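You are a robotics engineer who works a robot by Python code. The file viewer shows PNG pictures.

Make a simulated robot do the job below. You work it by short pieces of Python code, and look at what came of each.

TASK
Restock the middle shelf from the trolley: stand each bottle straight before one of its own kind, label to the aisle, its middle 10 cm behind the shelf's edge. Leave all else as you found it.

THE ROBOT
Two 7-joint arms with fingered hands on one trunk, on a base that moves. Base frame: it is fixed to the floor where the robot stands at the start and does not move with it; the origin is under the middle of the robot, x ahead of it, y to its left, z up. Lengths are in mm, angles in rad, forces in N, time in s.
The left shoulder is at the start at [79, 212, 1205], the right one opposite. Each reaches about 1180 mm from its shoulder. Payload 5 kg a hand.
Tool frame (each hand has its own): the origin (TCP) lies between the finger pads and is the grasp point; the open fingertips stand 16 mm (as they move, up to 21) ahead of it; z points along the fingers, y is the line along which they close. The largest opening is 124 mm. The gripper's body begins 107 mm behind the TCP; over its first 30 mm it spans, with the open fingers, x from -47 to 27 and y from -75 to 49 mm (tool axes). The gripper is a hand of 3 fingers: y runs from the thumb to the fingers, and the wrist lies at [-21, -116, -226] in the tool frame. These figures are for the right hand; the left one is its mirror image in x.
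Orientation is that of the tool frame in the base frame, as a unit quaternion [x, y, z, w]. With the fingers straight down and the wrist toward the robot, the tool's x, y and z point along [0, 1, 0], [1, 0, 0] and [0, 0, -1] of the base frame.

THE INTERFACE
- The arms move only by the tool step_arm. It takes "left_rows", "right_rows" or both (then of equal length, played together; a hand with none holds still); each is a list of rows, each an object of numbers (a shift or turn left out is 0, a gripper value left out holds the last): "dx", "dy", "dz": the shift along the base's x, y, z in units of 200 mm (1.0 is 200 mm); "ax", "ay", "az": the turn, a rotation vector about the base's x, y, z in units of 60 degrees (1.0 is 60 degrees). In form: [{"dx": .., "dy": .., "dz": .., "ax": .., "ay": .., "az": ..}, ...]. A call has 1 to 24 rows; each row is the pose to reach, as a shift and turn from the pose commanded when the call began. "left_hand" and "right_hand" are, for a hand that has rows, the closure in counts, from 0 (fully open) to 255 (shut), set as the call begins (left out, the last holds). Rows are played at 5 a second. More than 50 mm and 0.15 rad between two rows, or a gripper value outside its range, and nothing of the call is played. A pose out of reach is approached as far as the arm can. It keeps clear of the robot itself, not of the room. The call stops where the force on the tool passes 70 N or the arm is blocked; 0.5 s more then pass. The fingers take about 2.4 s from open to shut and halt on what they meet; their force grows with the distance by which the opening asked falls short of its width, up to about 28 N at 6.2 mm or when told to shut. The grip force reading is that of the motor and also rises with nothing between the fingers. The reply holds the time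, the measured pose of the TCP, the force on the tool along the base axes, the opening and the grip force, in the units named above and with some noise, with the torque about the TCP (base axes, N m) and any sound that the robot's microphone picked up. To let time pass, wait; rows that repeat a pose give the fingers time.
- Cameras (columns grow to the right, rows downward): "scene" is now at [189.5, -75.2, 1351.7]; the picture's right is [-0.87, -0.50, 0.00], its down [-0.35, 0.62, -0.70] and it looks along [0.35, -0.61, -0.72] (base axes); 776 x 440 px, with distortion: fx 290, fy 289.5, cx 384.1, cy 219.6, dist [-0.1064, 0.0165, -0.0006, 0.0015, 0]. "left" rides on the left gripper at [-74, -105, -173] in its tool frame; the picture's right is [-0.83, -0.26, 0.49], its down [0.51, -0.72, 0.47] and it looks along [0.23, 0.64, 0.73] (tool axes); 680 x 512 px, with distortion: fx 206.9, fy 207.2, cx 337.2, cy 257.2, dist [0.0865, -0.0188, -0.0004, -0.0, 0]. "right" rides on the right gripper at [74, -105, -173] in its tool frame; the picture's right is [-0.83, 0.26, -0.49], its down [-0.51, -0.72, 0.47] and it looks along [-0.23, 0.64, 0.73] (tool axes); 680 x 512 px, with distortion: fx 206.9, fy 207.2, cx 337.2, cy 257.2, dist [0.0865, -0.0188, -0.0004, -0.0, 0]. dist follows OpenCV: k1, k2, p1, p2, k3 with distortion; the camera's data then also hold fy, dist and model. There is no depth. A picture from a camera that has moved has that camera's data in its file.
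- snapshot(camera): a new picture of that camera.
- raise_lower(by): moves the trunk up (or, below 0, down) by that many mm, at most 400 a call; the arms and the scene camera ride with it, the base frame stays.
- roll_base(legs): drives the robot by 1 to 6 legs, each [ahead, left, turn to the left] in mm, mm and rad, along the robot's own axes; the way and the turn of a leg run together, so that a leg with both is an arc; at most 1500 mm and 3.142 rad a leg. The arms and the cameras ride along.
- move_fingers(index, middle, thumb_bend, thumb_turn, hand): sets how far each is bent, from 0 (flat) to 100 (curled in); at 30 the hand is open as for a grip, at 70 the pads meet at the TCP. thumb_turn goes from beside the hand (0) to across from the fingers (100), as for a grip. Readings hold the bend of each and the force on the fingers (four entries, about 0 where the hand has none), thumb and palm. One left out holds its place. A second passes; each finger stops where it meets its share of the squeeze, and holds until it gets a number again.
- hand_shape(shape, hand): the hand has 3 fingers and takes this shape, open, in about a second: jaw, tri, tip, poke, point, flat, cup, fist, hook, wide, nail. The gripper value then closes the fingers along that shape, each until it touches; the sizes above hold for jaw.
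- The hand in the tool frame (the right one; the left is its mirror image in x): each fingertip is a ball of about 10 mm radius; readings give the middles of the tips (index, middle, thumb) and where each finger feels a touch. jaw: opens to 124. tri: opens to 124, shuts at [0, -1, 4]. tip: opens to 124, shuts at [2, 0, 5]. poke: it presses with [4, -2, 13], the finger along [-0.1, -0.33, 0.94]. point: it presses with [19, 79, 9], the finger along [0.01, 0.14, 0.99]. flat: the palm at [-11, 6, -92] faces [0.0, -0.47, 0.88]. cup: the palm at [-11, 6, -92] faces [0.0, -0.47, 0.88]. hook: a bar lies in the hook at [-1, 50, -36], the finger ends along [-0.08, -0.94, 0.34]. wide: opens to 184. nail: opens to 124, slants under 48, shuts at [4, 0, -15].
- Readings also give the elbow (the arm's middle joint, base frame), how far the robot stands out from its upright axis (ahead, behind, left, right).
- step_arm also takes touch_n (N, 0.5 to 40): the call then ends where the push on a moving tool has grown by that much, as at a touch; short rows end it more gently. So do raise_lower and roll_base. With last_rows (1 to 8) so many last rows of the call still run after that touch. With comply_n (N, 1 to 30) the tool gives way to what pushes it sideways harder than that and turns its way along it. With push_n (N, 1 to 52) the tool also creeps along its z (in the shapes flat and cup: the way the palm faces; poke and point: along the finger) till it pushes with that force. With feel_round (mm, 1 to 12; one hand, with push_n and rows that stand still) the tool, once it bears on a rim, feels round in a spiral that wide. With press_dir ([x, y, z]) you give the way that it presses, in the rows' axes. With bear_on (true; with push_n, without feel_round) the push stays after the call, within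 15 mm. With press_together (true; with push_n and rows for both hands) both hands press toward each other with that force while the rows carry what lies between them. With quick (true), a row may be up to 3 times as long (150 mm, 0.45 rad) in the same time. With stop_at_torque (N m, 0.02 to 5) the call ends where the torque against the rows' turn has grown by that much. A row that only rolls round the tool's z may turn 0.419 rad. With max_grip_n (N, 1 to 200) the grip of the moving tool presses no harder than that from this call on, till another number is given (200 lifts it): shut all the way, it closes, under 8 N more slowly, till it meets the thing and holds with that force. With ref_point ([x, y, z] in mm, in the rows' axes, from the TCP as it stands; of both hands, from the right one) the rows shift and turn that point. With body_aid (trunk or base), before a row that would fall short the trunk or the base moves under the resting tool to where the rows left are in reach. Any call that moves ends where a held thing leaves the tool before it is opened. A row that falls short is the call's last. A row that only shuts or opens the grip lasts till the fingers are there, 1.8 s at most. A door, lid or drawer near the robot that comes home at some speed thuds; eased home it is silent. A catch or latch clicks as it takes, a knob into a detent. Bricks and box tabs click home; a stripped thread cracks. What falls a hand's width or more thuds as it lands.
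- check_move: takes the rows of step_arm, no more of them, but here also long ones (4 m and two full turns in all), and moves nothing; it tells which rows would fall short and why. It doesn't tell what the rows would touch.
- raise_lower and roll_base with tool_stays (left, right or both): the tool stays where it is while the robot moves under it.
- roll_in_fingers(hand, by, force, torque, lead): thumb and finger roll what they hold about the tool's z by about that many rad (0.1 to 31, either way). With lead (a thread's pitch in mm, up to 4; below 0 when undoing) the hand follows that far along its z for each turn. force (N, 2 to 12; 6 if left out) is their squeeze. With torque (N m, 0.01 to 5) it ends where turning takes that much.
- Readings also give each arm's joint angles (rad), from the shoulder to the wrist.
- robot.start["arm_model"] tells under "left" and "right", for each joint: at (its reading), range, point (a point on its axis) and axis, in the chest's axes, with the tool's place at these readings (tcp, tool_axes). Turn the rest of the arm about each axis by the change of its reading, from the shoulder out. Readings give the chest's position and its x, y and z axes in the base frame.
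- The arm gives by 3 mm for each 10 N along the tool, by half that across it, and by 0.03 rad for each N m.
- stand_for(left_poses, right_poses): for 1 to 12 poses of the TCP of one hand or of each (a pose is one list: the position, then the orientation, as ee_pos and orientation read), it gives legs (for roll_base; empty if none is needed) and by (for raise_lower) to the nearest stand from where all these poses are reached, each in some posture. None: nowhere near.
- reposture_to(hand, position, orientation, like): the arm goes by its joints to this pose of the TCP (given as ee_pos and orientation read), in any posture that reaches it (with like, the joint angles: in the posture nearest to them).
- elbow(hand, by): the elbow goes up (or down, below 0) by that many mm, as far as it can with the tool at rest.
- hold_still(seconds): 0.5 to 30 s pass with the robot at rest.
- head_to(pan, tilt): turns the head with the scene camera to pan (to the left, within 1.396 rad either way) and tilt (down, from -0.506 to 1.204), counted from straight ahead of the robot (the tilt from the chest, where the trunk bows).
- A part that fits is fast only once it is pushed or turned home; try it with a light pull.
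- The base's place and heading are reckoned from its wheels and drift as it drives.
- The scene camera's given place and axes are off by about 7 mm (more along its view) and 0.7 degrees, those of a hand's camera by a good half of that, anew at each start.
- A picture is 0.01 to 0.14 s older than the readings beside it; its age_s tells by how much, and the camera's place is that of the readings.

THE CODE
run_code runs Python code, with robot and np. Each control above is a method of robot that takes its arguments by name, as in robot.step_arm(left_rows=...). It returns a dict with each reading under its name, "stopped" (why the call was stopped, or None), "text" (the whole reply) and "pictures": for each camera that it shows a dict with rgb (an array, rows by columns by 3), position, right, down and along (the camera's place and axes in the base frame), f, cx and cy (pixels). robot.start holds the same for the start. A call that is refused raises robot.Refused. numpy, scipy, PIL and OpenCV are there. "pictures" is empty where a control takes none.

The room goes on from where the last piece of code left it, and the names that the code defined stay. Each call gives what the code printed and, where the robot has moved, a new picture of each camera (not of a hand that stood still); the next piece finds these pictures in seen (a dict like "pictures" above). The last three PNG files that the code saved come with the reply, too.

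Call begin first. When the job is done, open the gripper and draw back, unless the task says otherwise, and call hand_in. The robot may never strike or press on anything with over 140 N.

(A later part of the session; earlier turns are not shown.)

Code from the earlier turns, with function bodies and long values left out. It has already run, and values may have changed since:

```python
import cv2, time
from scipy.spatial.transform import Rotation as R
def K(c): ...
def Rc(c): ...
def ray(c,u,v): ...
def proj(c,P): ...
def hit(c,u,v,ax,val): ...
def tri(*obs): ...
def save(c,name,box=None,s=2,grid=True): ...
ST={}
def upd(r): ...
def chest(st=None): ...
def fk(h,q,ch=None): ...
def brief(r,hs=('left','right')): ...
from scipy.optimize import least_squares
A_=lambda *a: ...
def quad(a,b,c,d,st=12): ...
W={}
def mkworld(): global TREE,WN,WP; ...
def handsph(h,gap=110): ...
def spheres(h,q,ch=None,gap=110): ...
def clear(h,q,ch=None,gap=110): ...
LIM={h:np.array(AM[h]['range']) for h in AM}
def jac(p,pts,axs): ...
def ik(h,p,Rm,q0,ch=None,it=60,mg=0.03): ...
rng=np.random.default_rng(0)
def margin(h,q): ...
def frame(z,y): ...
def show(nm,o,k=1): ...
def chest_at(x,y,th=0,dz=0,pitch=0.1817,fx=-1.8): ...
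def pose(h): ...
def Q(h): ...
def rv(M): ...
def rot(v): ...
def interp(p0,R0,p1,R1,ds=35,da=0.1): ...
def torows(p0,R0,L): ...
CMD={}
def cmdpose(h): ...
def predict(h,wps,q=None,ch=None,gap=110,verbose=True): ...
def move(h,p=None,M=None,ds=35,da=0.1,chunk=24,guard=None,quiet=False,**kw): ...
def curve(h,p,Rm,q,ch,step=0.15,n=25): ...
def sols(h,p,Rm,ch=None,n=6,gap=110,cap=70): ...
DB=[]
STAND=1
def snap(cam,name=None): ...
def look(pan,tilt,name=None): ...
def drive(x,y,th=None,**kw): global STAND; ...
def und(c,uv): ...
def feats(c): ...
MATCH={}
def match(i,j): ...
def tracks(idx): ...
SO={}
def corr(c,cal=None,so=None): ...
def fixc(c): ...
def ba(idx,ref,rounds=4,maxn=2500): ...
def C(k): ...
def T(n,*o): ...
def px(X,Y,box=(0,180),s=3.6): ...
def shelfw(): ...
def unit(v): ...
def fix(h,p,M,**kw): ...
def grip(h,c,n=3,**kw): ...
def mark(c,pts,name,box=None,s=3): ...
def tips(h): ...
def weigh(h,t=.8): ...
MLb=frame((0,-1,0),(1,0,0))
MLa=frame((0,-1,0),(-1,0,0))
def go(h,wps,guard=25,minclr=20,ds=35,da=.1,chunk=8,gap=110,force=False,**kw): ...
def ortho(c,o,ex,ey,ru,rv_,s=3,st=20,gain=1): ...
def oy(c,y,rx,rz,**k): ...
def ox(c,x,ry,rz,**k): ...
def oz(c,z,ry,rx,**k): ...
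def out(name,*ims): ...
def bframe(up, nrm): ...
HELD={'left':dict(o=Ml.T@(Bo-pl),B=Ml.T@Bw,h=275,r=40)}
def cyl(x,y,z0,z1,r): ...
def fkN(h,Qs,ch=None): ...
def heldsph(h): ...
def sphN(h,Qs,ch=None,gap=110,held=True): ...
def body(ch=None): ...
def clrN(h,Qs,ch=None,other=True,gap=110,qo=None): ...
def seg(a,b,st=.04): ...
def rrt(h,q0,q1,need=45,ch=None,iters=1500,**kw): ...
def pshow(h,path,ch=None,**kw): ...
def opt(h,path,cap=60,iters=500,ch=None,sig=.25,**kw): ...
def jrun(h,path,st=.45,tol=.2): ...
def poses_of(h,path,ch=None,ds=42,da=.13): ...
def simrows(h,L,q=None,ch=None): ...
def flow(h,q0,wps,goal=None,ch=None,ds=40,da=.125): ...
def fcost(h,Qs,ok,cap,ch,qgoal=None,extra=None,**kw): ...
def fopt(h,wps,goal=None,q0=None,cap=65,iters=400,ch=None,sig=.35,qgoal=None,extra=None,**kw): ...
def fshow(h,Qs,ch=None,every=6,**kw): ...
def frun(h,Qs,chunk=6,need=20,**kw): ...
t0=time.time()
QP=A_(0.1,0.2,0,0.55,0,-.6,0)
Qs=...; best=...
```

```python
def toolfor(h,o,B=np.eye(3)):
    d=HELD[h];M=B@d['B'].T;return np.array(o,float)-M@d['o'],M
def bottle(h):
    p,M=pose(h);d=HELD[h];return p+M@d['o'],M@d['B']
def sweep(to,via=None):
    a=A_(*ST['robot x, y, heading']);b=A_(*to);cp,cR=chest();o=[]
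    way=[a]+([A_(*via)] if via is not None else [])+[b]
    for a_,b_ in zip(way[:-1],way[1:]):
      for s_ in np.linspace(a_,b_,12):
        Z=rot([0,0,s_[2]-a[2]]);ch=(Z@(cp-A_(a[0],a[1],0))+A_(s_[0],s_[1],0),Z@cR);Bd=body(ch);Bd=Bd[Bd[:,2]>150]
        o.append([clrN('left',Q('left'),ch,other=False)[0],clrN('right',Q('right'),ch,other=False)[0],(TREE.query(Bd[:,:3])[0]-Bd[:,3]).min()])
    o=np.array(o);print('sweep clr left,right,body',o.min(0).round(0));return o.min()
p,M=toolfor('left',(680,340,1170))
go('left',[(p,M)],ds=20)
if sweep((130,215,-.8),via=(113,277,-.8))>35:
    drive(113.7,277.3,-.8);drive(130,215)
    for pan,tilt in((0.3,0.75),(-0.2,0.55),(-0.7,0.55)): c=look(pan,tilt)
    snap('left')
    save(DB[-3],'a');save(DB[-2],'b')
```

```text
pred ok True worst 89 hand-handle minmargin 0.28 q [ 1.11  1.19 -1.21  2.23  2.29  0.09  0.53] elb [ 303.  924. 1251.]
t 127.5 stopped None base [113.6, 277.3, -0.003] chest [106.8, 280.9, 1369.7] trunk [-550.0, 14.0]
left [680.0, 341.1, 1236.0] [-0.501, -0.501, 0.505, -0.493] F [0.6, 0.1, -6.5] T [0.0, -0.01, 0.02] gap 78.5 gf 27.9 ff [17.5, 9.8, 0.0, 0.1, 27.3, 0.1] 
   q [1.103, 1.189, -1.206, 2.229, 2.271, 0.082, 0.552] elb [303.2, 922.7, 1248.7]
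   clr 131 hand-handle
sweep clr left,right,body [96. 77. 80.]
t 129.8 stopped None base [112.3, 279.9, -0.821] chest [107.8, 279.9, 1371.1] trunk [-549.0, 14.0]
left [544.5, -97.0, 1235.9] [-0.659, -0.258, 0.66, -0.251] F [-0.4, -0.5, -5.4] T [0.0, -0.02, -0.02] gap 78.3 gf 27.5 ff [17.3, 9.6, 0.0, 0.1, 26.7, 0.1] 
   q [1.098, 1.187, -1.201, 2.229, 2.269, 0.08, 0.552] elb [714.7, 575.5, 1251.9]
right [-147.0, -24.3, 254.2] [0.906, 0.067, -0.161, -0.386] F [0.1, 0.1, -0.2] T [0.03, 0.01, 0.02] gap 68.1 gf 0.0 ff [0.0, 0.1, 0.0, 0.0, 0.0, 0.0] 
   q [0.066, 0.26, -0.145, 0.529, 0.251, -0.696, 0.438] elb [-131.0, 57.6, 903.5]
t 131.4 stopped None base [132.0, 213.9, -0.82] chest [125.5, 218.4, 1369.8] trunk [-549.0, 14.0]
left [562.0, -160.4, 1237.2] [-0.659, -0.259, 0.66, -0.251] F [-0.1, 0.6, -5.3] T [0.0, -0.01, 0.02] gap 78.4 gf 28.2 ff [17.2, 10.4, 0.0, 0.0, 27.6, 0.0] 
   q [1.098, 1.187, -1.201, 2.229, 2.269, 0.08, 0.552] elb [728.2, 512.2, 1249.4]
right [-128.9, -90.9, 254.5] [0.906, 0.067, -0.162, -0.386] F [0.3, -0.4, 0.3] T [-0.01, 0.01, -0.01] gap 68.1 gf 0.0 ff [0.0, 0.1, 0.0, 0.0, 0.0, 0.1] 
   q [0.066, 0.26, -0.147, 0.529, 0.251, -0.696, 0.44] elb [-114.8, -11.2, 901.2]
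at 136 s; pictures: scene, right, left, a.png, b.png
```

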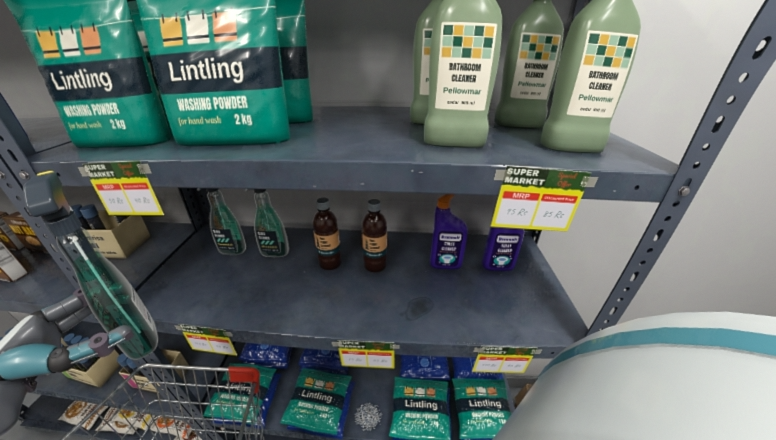

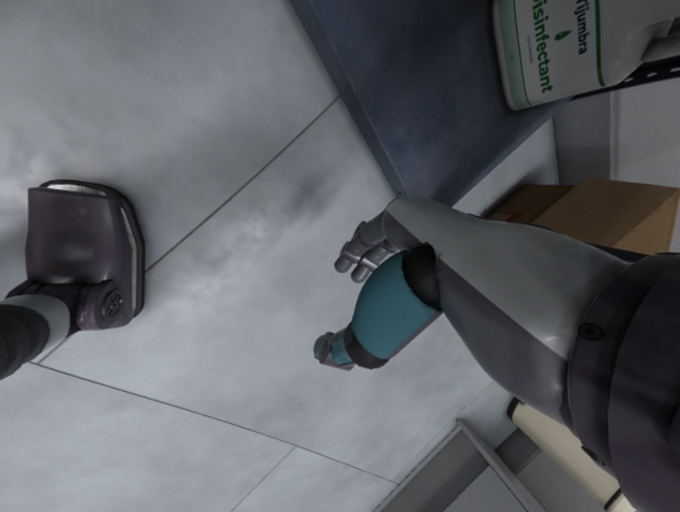

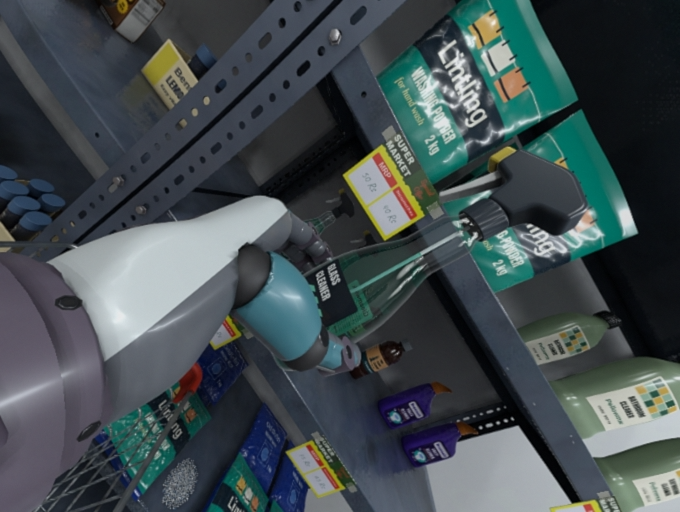

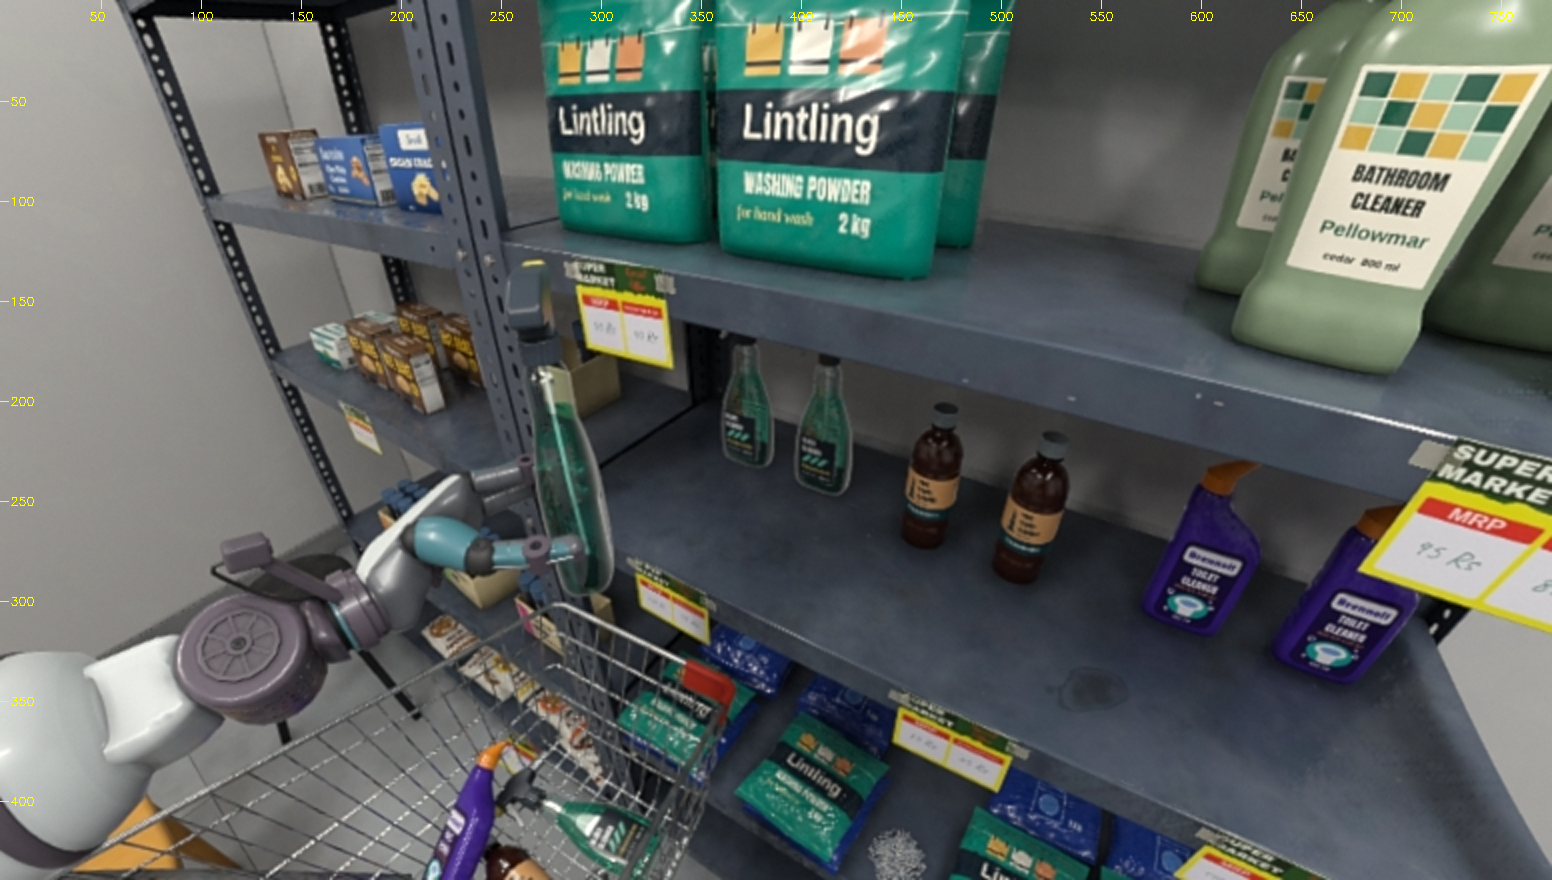

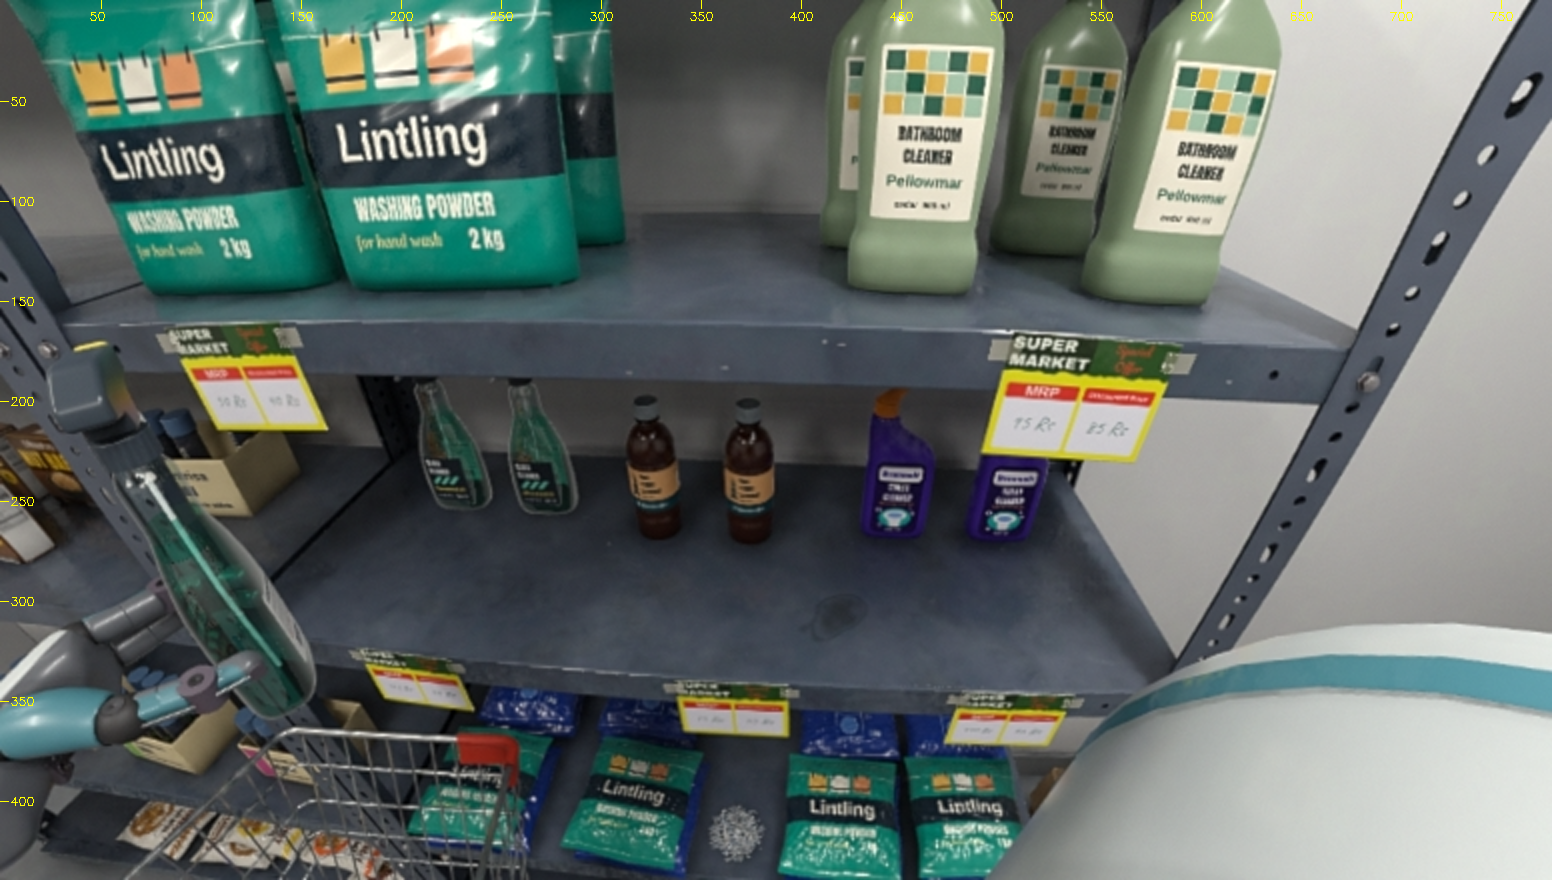

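```python
def gof(h,wps,need=30,**kw):
    Qs,ok=flow(h,Q(h),[],wps);c=clrN(h,Qs,**{k:v for k,v in kw.items() if k in('gap','other')})
    print('plan ok',ok,'clr %.0f'%c.min(),'margin %.2f'%min(margin(h,q) for q in Qs),'q',Qs[-1].round(2),'elb',fk(h,Qs[-1])[2][3].round(0))
    if not ok or c.min()<need: print('NOT RUN');return False
    kw={k:v for k,v in kw.items() if k not in('gap','other')}
    for i,(p,M) in enumerate(wps):
        if not move(h,p,M,quiet=i<len(wps)-1,**{'chunk':8,'guard':need-15,**kw}): return False
    return True
new=[]
for o in[(600,-130,1130),(680,-190,1070),(520,-190,1070)]:
    if not gof('left',[toolfor('left',o)],ds=25):break
    robot.hold_still(seconds=.5);new.append(snap('left'))
new.append(look(-0.1,0.65))
for n,c in zip('abc',new): save(c,n,(200,150,680,512),3)
```

```text
plan ok True clr 89 margin 0.03 q [ 1.25  1.07 -1.62  2.49  2.59  1.34  0.11] elb [ 745.  453. 1239.]
t 138.6 stopped None base [132.0, 213.8, -0.82] chest [126.3, 216.3, 1369.5] trunk [-549.0, 14.0]
left [599.4, -128.6, 1195.3] [-0.5, -0.502, 0.503, -0.495] F [-0.4, -1.3, -5.8] T [0.01, 0.0, 0.01] gap 78.4 gf 28.0 ff [17.4, 9.7, 0.0, 0.0, 26.9, 0.1] 
   q [1.168, 1.068, -1.536, 2.487, 2.587, 1.321, 0.072] elb [737.2, 459.5, 1223.7]
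   clr 104 fore-handle
plan ok True clr 68 margin 0.03 q [ 1.17  1.01 -1.53  2.21  2.54  1.13  0.2 ] elb [ 740.  435. 1211.]
t 140.5 stopped None base [132.1, 213.9, -0.82] chest [126.4, 214.8, 1368.1] trunk [-549.0, 14.0]
left [680.1, -187.5, 1134.7] [-0.501, -0.5, 0.505, -0.494] F [0.0, 0.5, -6.0] T [0.02, -0.02, 0.01] gap 78.4 gf 28.1 ff [17.3, 9.7, 0.0, 0.0, 26.9, 0.0] 
   q [1.173, 1.014, -1.536, 2.208, 2.541, 1.129, 0.202] elb [738.9, 436.1, 1213.1]
   clr 90 upper-handle
plan ok True clr 54 margin 0.13 q [ 1.09  0.79 -1.6   2.38  2.46  1.49  0.01] elb [ 719.  351. 1140.]
t 142.8 stopped None base [132.0, 213.9, -0.82] chest [126.8, 216.0, 1369.9] trunk [-549.0, 14.0]
left [520.5, -188.1, 1135.1] [-0.5, -0.503, 0.503, -0.495] F [0.4, -0.9, -5.3] T [0.04, 0.02, -0.01] gap 78.3 gf 27.9 ff [17.3, 10.2, 0.0, 0.0, 27.5, 0.0] 
   q [1.087, 0.789, -1.602, 2.379, 2.463, 1.492, 0.01] elb [718.5, 350.7, 1139.0]
   clr 56 upper-handle
at 145 s; pictures: scene, left, a.png, b.png, c.png
```

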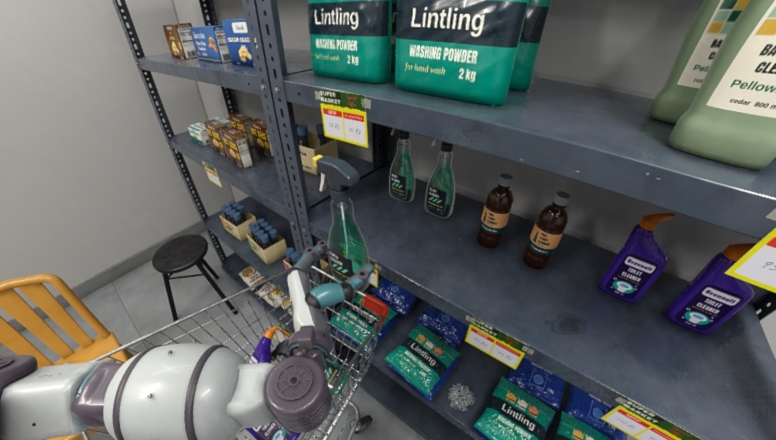

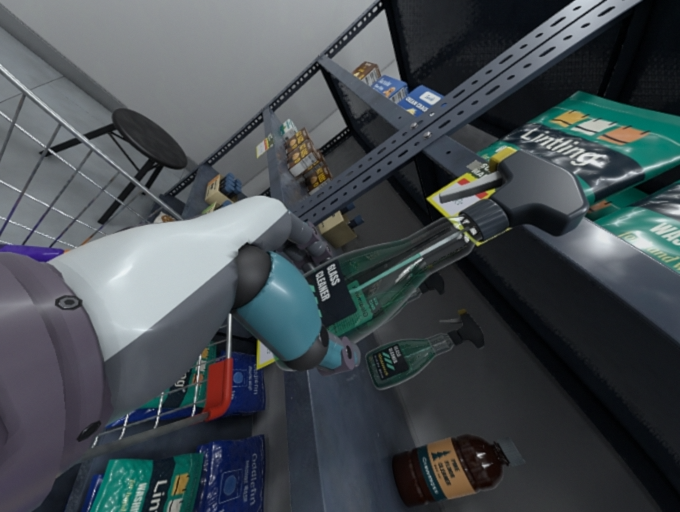

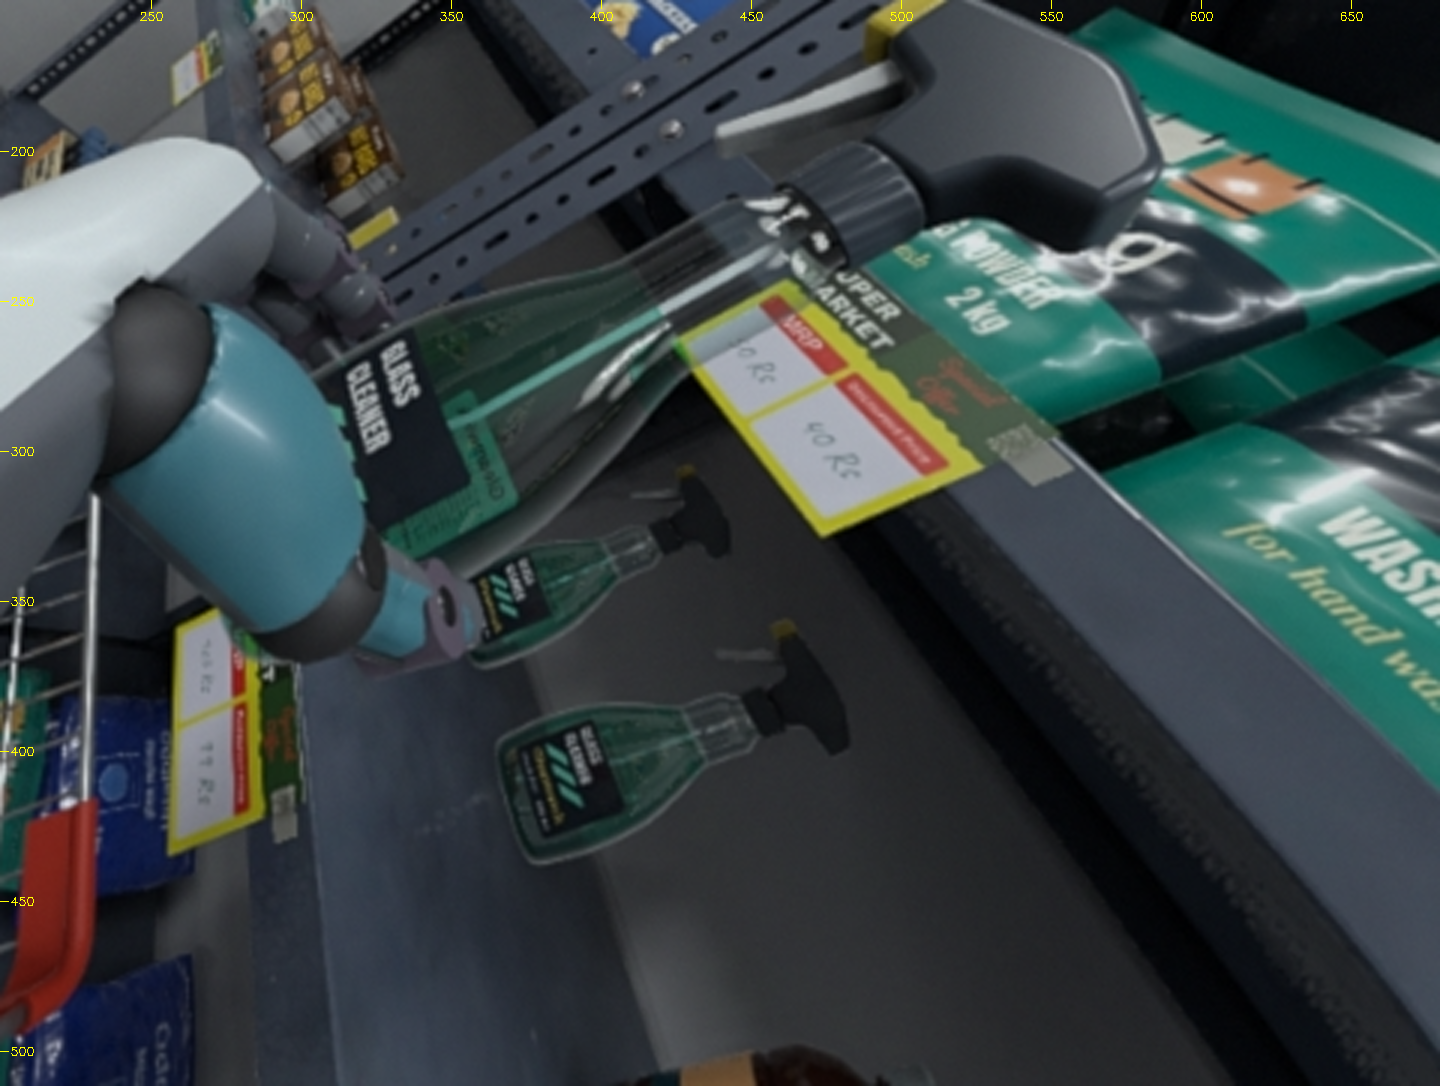

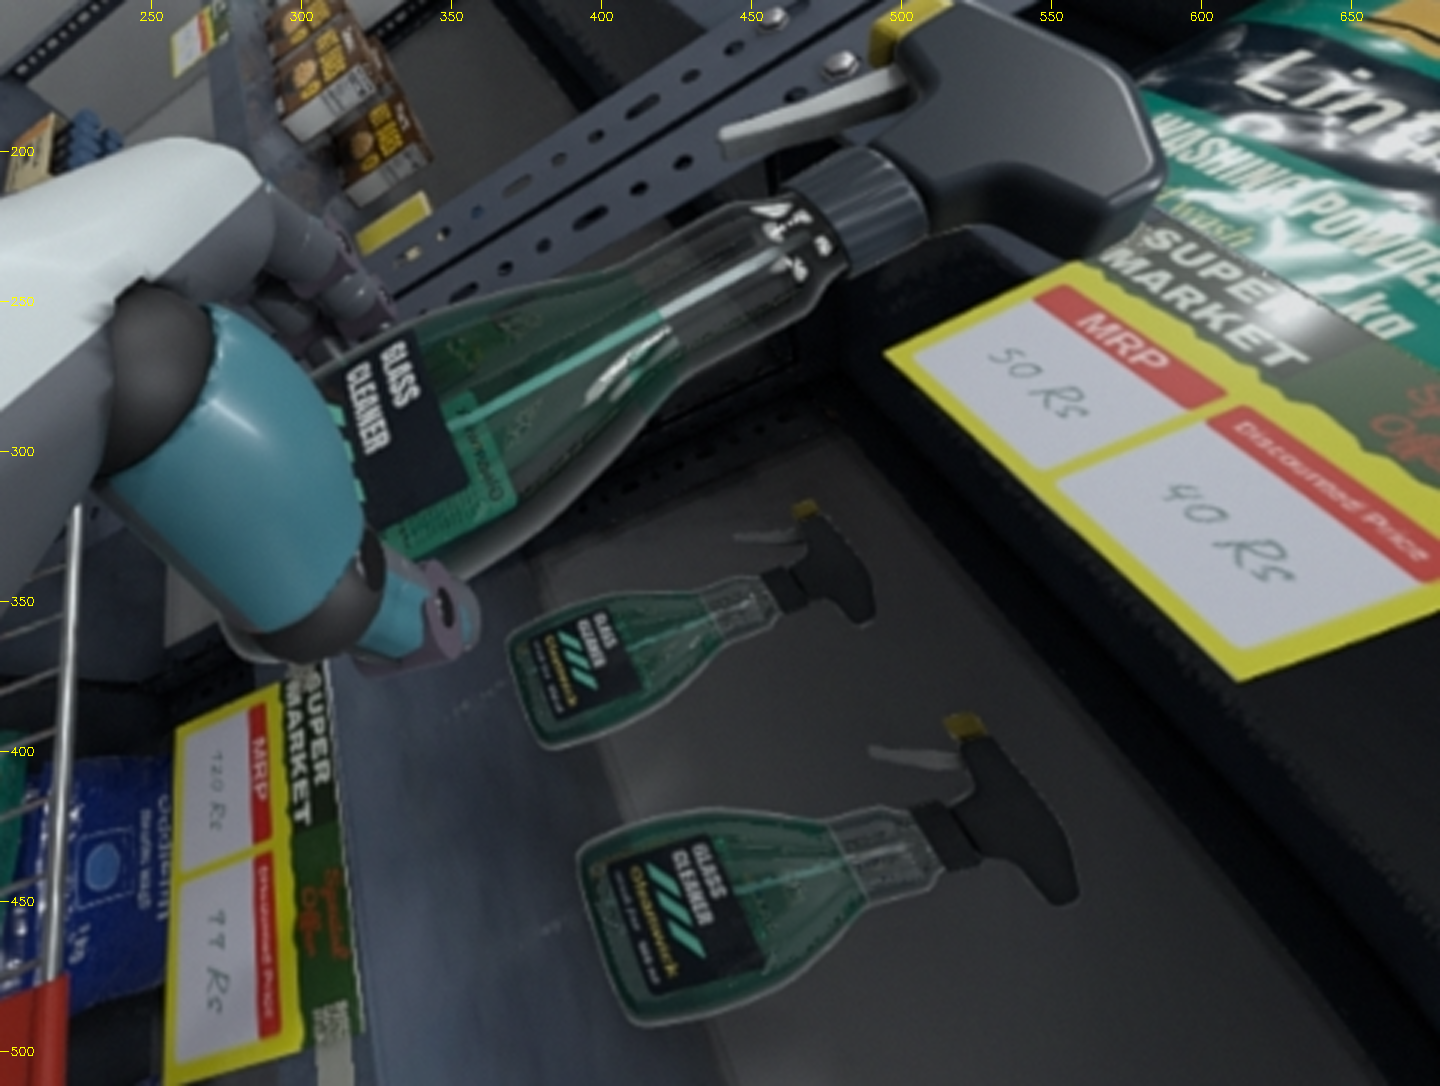

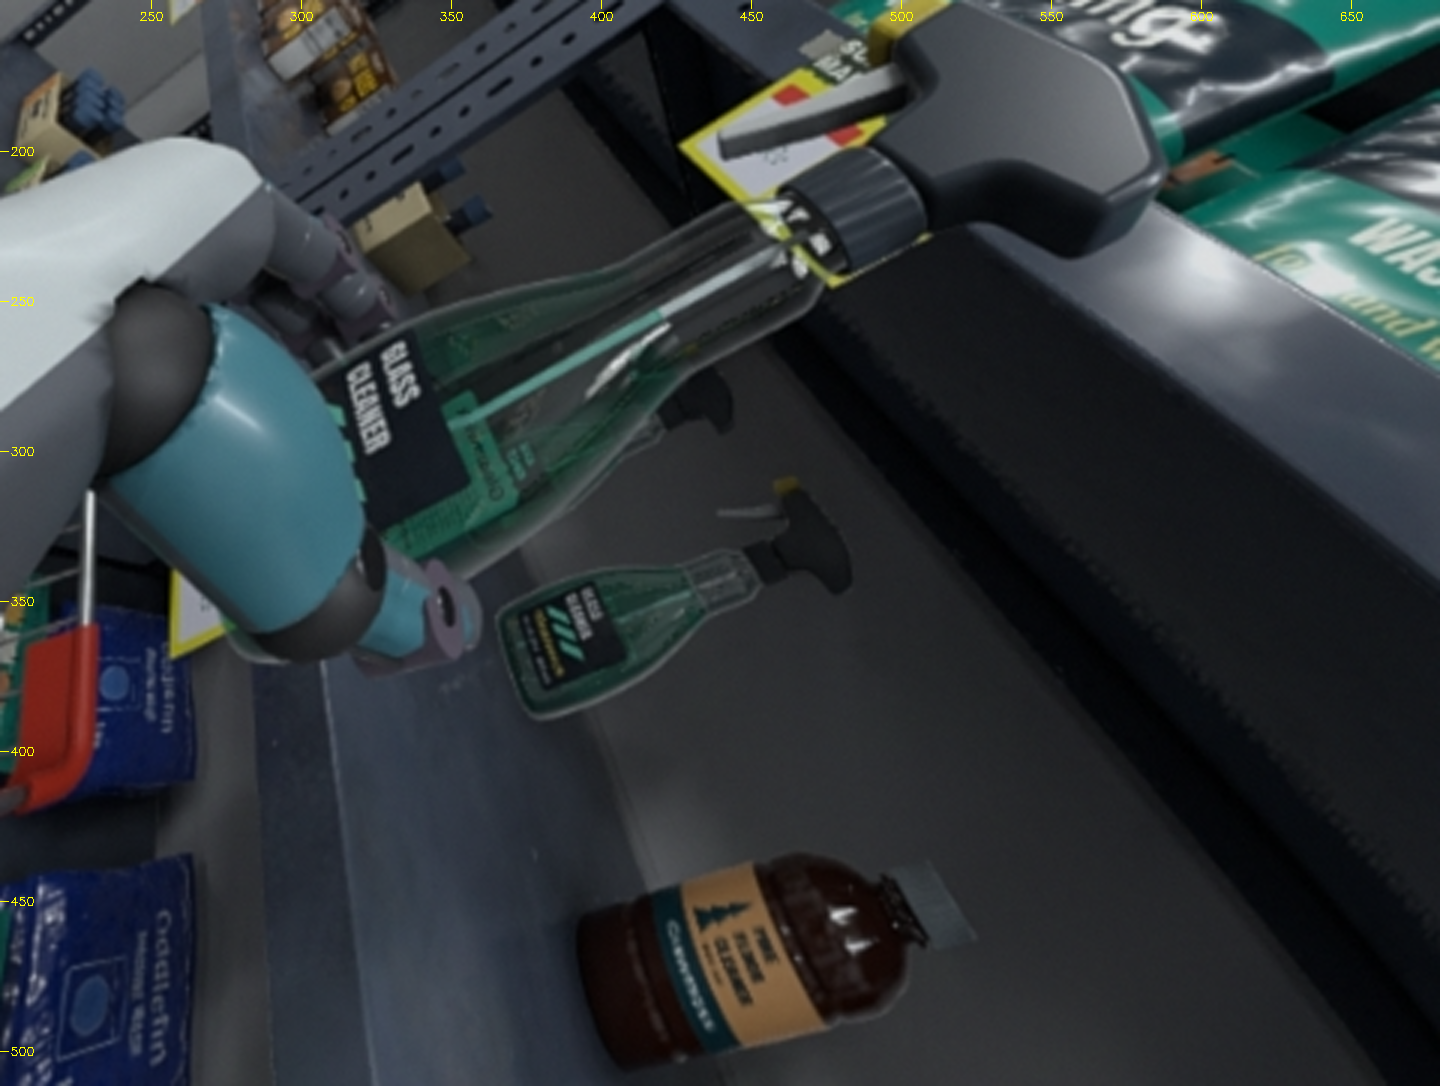

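```python
def match(i,j):
    if (i,j) in MATCH: return MATCH[(i,j)]
    a,b=feats(DB[i]),feats(DB[j]);out=[]
    S=a['de']@b['de'].T;k=S.argmax(1);ar=np.arange(len(k));s1_=S[ar,k];S[ar,k]=-1;s2_=S.max(1)
    g=np.sqrt(np.maximum(0,2-2*s1_))<.75*np.sqrt(np.maximum(0,2-2*s2_));ii=np.c_[ar[g],k[g]]
    if len(ii):
        da=np.c_[a['n'][ii[:,0]],np.ones(len(ii))]@Rc(a).T;db=np.c_[b['n'][ii[:,1]],np.ones(len(ii))]@Rc(b).T
        da/=np.linalg.norm(da,axis=1)[:,None];db/=np.linalg.norm(db,axis=1)[:,None]
        t=b['position']-a['position'];cs=(da*db).sum(1);den=1-cs**2+1e-9
        sa=(da@t-cs*(db@t))/den;sb=(cs*(da@t)-db@t)/den
        gap=np.linalg.norm(da*sa[:,None]-t-db*sb[:,None],axis=1)
        ok=(sa>250)&(sb>250)&(sa<3500)&(gap<8+0.025*np.minimum(sa,sb))&(cs<np.cos(.04))
        out=ii[ok]
    MATCH[(i,j)]=out;return out
print([(i,c['name'],c['stand']) for i,c in enumerate(DB)])
idx=[i for i,c in enumerate(DB) if c['name'] not in('lh3','lh4','sh3','sh4','rh3','rh4','sh2') and not(c['cam']=='right' and c['position'][2]<600)]
t0=time.time();BAO=ba(idx,STAND,5,3000);print(time.time()-t0)
```

```text
[(0, 's0', 0), (1, 'r0', 0), (2, 'l0', 0), (3, 's1', 0), (4, 's2', 0), (5, 's3', 0), (6, 's4', 0), (7, 's5', 0), (8, 's6', 0), (9, 's7', 0), (10, 's8', 1), (11, 's9', 1), (12, 'l1', 1), (13, 'r1', 1), (14, 's10', 1), (15, 's11', 1), (16, 'l2', 1), (17, 'r2', 1), (18, 's_18', 1), (19, 'l_19', 1), (20, 's_20', 2), (21, 'r_21', 2), (22, 'r3', 2), (23, 's12', 2), (24, 'r4', 3), (25, 'r5', 3), (26, 'r6', 3), (27, 'r7', 3), (28, 's_28', 3), (29, 's_29', 3), (30, 'r_30', 3), (31, 's_31', 3), (32, 'r_32', 3), (33, 's_33', 3), (34, 'lh1', 3), (35, 'sh1', 3), (36, 'rh1', 3), (37, 'lh2', 3), (38, 'sh2', 3), (39, 'lh3', 3), (40, 'sh3', 3), (41, 'rh3', 3), (42, 'lh4', 3), (43, 'sh4',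 3), (44, 'rh4', 3), (45, 'r_45', 3), (46, 'r_46', 3), (47, 'r_47', 3), (48, 's_48', 3), (49, 's_49', 5), (50, 's_50', 5), (51, 's_51', 5), (52, 'l_52', 5), (53, 'l_53', 5), (54, 'l_54', 5), (55, 'l_55', 5), (56, 's_56', 5)]
start med 1.295425144766218 tracks 3000 obs 15886
end med 0.2535523145580451
scene [ 5.2 -1.9  5.1 -1.   7.4  1.8]
left [ 3.2 -1.3 -2.6 -3.   1.6 -4.5]
right [-1.2 -0.9 -1.  -5.1  6.7 -3.4]
{0: [-5.8, 3.1, -25.2], 1: [-5.1, 3.0, -23.4], 2: [-6.3, 3.4, -23.8], 3: [-6.4, 2.8, -23.6], 5: [0.0, 0.0, 0.0]}
58.098321199417114
at 145 s; pictures: none, as the robot has not moved
```

```python
BAO=ba(idx,0,5,3000)
RAW=dict(ST)
def OFF(): 
    so=SO.get(STAND,np.zeros(3));return rot([0,0,so[2]/1000]),A_(so[0],so[1],0),so[2]/1000
def conv():
    Z,t,th=OFF();ST.update(RAW)
    for h in('left','right'):
        for k in('_ee_pos','_elbow'): ST[h+k]=(Z@RAW[h+k]+t).round(1).tolist()
        ST[h+'_orientation']=R.from_matrix(Z@R.from_quat(RAW[h+'_orientation']).as_matrix()).as_quat().round(4).tolist()
    ST['chest position']=(Z@RAW['chest position']+t).round(1).tolist();ST['chest axes']=(np.array(RAW['chest axes'])@Z.T).tolist()
    b=RAW['robot x, y, heading'];p=Z@A_(b[0],b[1],0)+t;ST['robot x, y, heading']=[round(float(p[0]),1),round(float(p[1]),1),round(float(b[2]+th),4)]
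def upd(r):
    for k,v in r.items():
        if k not in('pictures','text'): RAW[k]=v
    conv();r=dict(r);r.update({k:ST[k] for k in r if k in ST});return r
def torows(p0,R0,L):
    Z=OFF()[0];rows=[]
    for p,M in L:
        d=Z.T@(p-p0)/200;w=Z.T@rv(M@R0.T)/(np.pi/3)
        rows.append(dict(dx=float(d[0]),dy=float(d[1]),dz=float(d[2]),ax=float(w[0]),ay=float(w[1]),az=float(w[2])))
    return rows
def drive(x,y,th=None,**kw):
    global STAND
    bx,by,bt=ST['robot x, y, heading'];d=R.from_euler('z',-bt).apply([x-bx,y-by,0])
    legs=[[float(d[0]),float(d[1]),0.]] if np.hypot(d[0],d[1])>4 else []
    if th is not None and abs(th-bt)>.01: legs.append([0,0,float(th-bt)])
    r=robot.roll_base(legs=legs,**kw);SO[STAND+1]=SO[STAND].copy();STAND+=1;CMD.clear();r=upd(r);brief(r,());return r
def mkmap(BAO):
    global MX,MD,MI
    tr,X,en,oi,ot=BAO;good=[];D=[];I=[];k=0
    for t,g in enumerate(tr):
        e=en[k:k+len(g)];k+=len(g);g=[o for o,ee in zip(g,e) if ee<1]
        if len(g)<3 or X[t,2]>2200 or np.abs(X[t,:2]).max()>3000: continue
        if 380<X[t,0]<880 and -280<X[t,1]<330 and 550<X[t,2]<1500: continue
        d=np.array([unit(X[t]-corr(DB[a])[0]) for a,_ in g])
        if (d@d.T).min()>np.cos(.15): continue
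        for a,kk in g: D.append(DB[a]['de'][kk]);I.append(t)
    MX=X;MD=np.array(D);MI=np.array(I);print('map points',len(set(I)))
def localize(pics,apply=True):
    obs=[]
    for c in pics:
        feats(c);S=c['de']@MD.T;k=S.argmax(1);s1_=S.max(1);S[MI[None,:]==MI[k][:,None]]=-1
        g=np.sqrt(np.maximum(0,2-2*s1_))<.75*np.sqrt(np.maximum(0,2-2*S.max(1)));obs.append((c,MX[MI[k[g]]],c['n'][g]))
    def res(x):
        o=[]
        for c,X,n in obs:
            p,M=corr(c,None,x);q=(X-p)@M;o.append(((q[:,:2]/np.maximum(q[:,2:],30)-n)*c['f']).ravel())
        return np.concatenate(o)
    x=SO[STAND].copy()
    for fs in(6,2,.7): x=least_squares(res,x,loss='cauchy',f_scale=fs).x
    e=np.linalg.norm(res(x).reshape(-1,2),axis=1);print('loc',x.round(1),'was',SO[STAND].round(1),'inl',(e<1).sum(),'of',len(e),'med %.2f'%np.median(e[e<2]))
    if apply and (e<1).sum()>25: SO[STAND]=x;conv();CMD.clear()
    return x
mkmap(BAO);conv();CMD.clear();brief(ST)
localize([DB[49],DB[50]],False);localize([DB[53],DB[54]],False)
b_=(200,150)
T('g1 nozzle',('l_53',*px(686,471,b_,3)),('l_54',*px(805,509,b_,3)),('s8',297,123.5),('s3',162,228.5))
T('g2 nozzle',('l_53',*px(783,630,b_,3)),('l_54',*px(962,725,b_,3)),('l_55',*px(786,485,b_,3)),('s8',339.5,125),('s3',215,231.5))
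T('tag br',('l_53',*px(823,537,b_,3)),('l_54',*px(1238,682,b_,3)),('s_49',336.5,183.5),('s_50',163.5,214.5))
T('tag bl',('l_53',*px(675,343,b_,3)),('l_54',*px(884,353,b_,3)),('l_55',*px(679,146,b_,3)),('s_49',293,173.5),('s_50',107.5,214.5))
T('lowtag br',('l_53',*px(168,856,b_,3)),('l_55',*px(170,660,b_,3)),('s_49',354.5,321),('s_50',236.5,355))
X=BAO[1];m=(X[:,1]<-270)&(X[:,1]>-340)&(X[:,0]>-250)&(X[:,0]<2000)
for z0,z1 in((960,1020),(1355,1420)):
    Y=X[m&(X[:,2]>z0)&(X[:,2]<z1)];Y=Y[Y[:,0].argsort()]
    for x0 in range(-200,1000,100):
        y=Y[(Y[:,0]>x0)&(Y[:,0]<x0+100)]
        if len(y):print(z0,x0,len(y),np.median(y,0).round(1))
```

```text
start med 1.2853684293914935 tracks 3000 obs 15886
end med 0.2417852401591632
scene [ 5.2 -1.2  5.  -0.1  7.4  1.9]
left [ 3.5 -1.1 -2.5 -2.5  1.4 -4.4]
right [-1.1 -1.1 -1.4 -5.1  7.  -3.6]
{1: [0.7, -0.1, 1.9], 2: [-0.5, 0.4, 1.4], 3: [-0.7, -0.4, 1.7], 5: [5.9, -2.8, 25.2], 0: [0.0, 0.0, 0.0]}
map points 1390
t 144.7 stopped None base [132.5, 214.4, -0.7948] chest [127.6, 216.5, 1369.9] trunk [-549.0, 14.0]
left [531.5, -177.4, 1135.1] [0.4936, 0.5082, -0.4977, 0.5003] F [-0.1, 0.2, -6.1] T [0.04, -0.03, -0.01] gap 78.3 gf 27.9 ff [17.3, 10.2, 0.0, 0.0, 27.3, 0.0] 
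   q [1.087, 0.791, -1.602, 2.379, 2.461, 1.489, 0.012] elb [715.2, 367.7, 1142.2]
right [-120.6, -96.9, 254.3] [0.9048, 0.0784, -0.1668, -0.3838] F [0.0, 0.5, 0.0] T [0.02, 0.0, -0.02] gap 68.1 gf 0.0 ff [0.1, 0.0, 0.1, 0.0, 0.0, 0.1] 
   q [0.065, 0.262, -0.145, 0.539, 0.25, -0.702, 0.442] elb [-108.0, -12.6, 901.5]
loc [ 5.9 -2.8 25.3] was [ 5.9 -2.8 25.2] inl 734 of 926 med 0.17
loc [ 6.  -3.  25.2] was [ 5.9 -2.8 25.2] inl 206 of 407 med 0.30
g1 nozzle [ 727.2 -576.2 1275.3] [1.8 1.1 0.8 1.2]
g2 nozzle [ 586.8 -578.3 1274.6] [1.1 1.6 0.3 0.9 0.6]
tag br [ 570.1   -8.1 1291.4] [56.2 73.2 35.4 92.8]
tag bl [ 560.3    8.  1289.8] [ 30.6  80.1 122.3  81.9 129. ]
lowtag br [ 439.1   45.7 1247.7] [63.7 37.2 60.2 25.2]
960 100 3 [ 177.6 -300.4  978.9]
960 200 36 [ 260.5 -302.7  986.8]
960 300 1 [ 302.1 -301.4  991.5]
960 500 10 [ 571.  -301.7  977.7]
960 600 29 [ 651.5 -300.4  986.8]
960 800 2 [ 851.  -294.7  975.5]
1355 -200 2 [-109.1 -307.6 1381.5]
1355 -100 79 [ -20.1 -305.5 1386.4]
1355 0 32 [  11.2 -305.  1392.3]
1355 100 1 [ 152.  -304.5 1398.5]
1355 200 1 [ 222.8 -303.6 1376.5]
1355 500 18 [ 586.4 -300.8 1379.2]
1355 600 56 [ 659.6 -300.5 1385.5]
1355 700 7 [ 711.6 -300.4 1386.8]
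1355 800 5 [ 846.9 -296.4 1390.1]
1355 900 4 [ 906.9 -294.8 1389.8]
at 145 s; pictures: none, as the robot has not moved
```

```python
out('a',oy('l_54',-301,(800,480),(920,1420),s=2,gain=1.3),oy('s_50',-301,(860,480),(920,1420),s=2,gain=1.3))
out('b',oy('l_54',-577,(760,460),(980,1310),s=2.5,gain=1.5),oy('s_50',-577,(760,460),(980,1310),s=2.5,gain=1.5))
o,B=bottle('left');print(o,B)
out('c',oy('l_55',o[1],(620,440),(1040,1380),s=2.5,gain=1.3),oy('s_56',o[1],(620,440),(1040,1380),s=2.5,gain=1.3),ox('s_56',o[0],(-100,-260),(1040,1380),s=2.5,gain=1.3))
```

```text
[ 531.398 -179.842 1068.869] [[ 1.    -0.024  0.002]
 [ 0.024  1.    -0.003]
 [-0.002  0.003  1.   ]]
at 145 s; pictures: a.png, b.png, c.png
```

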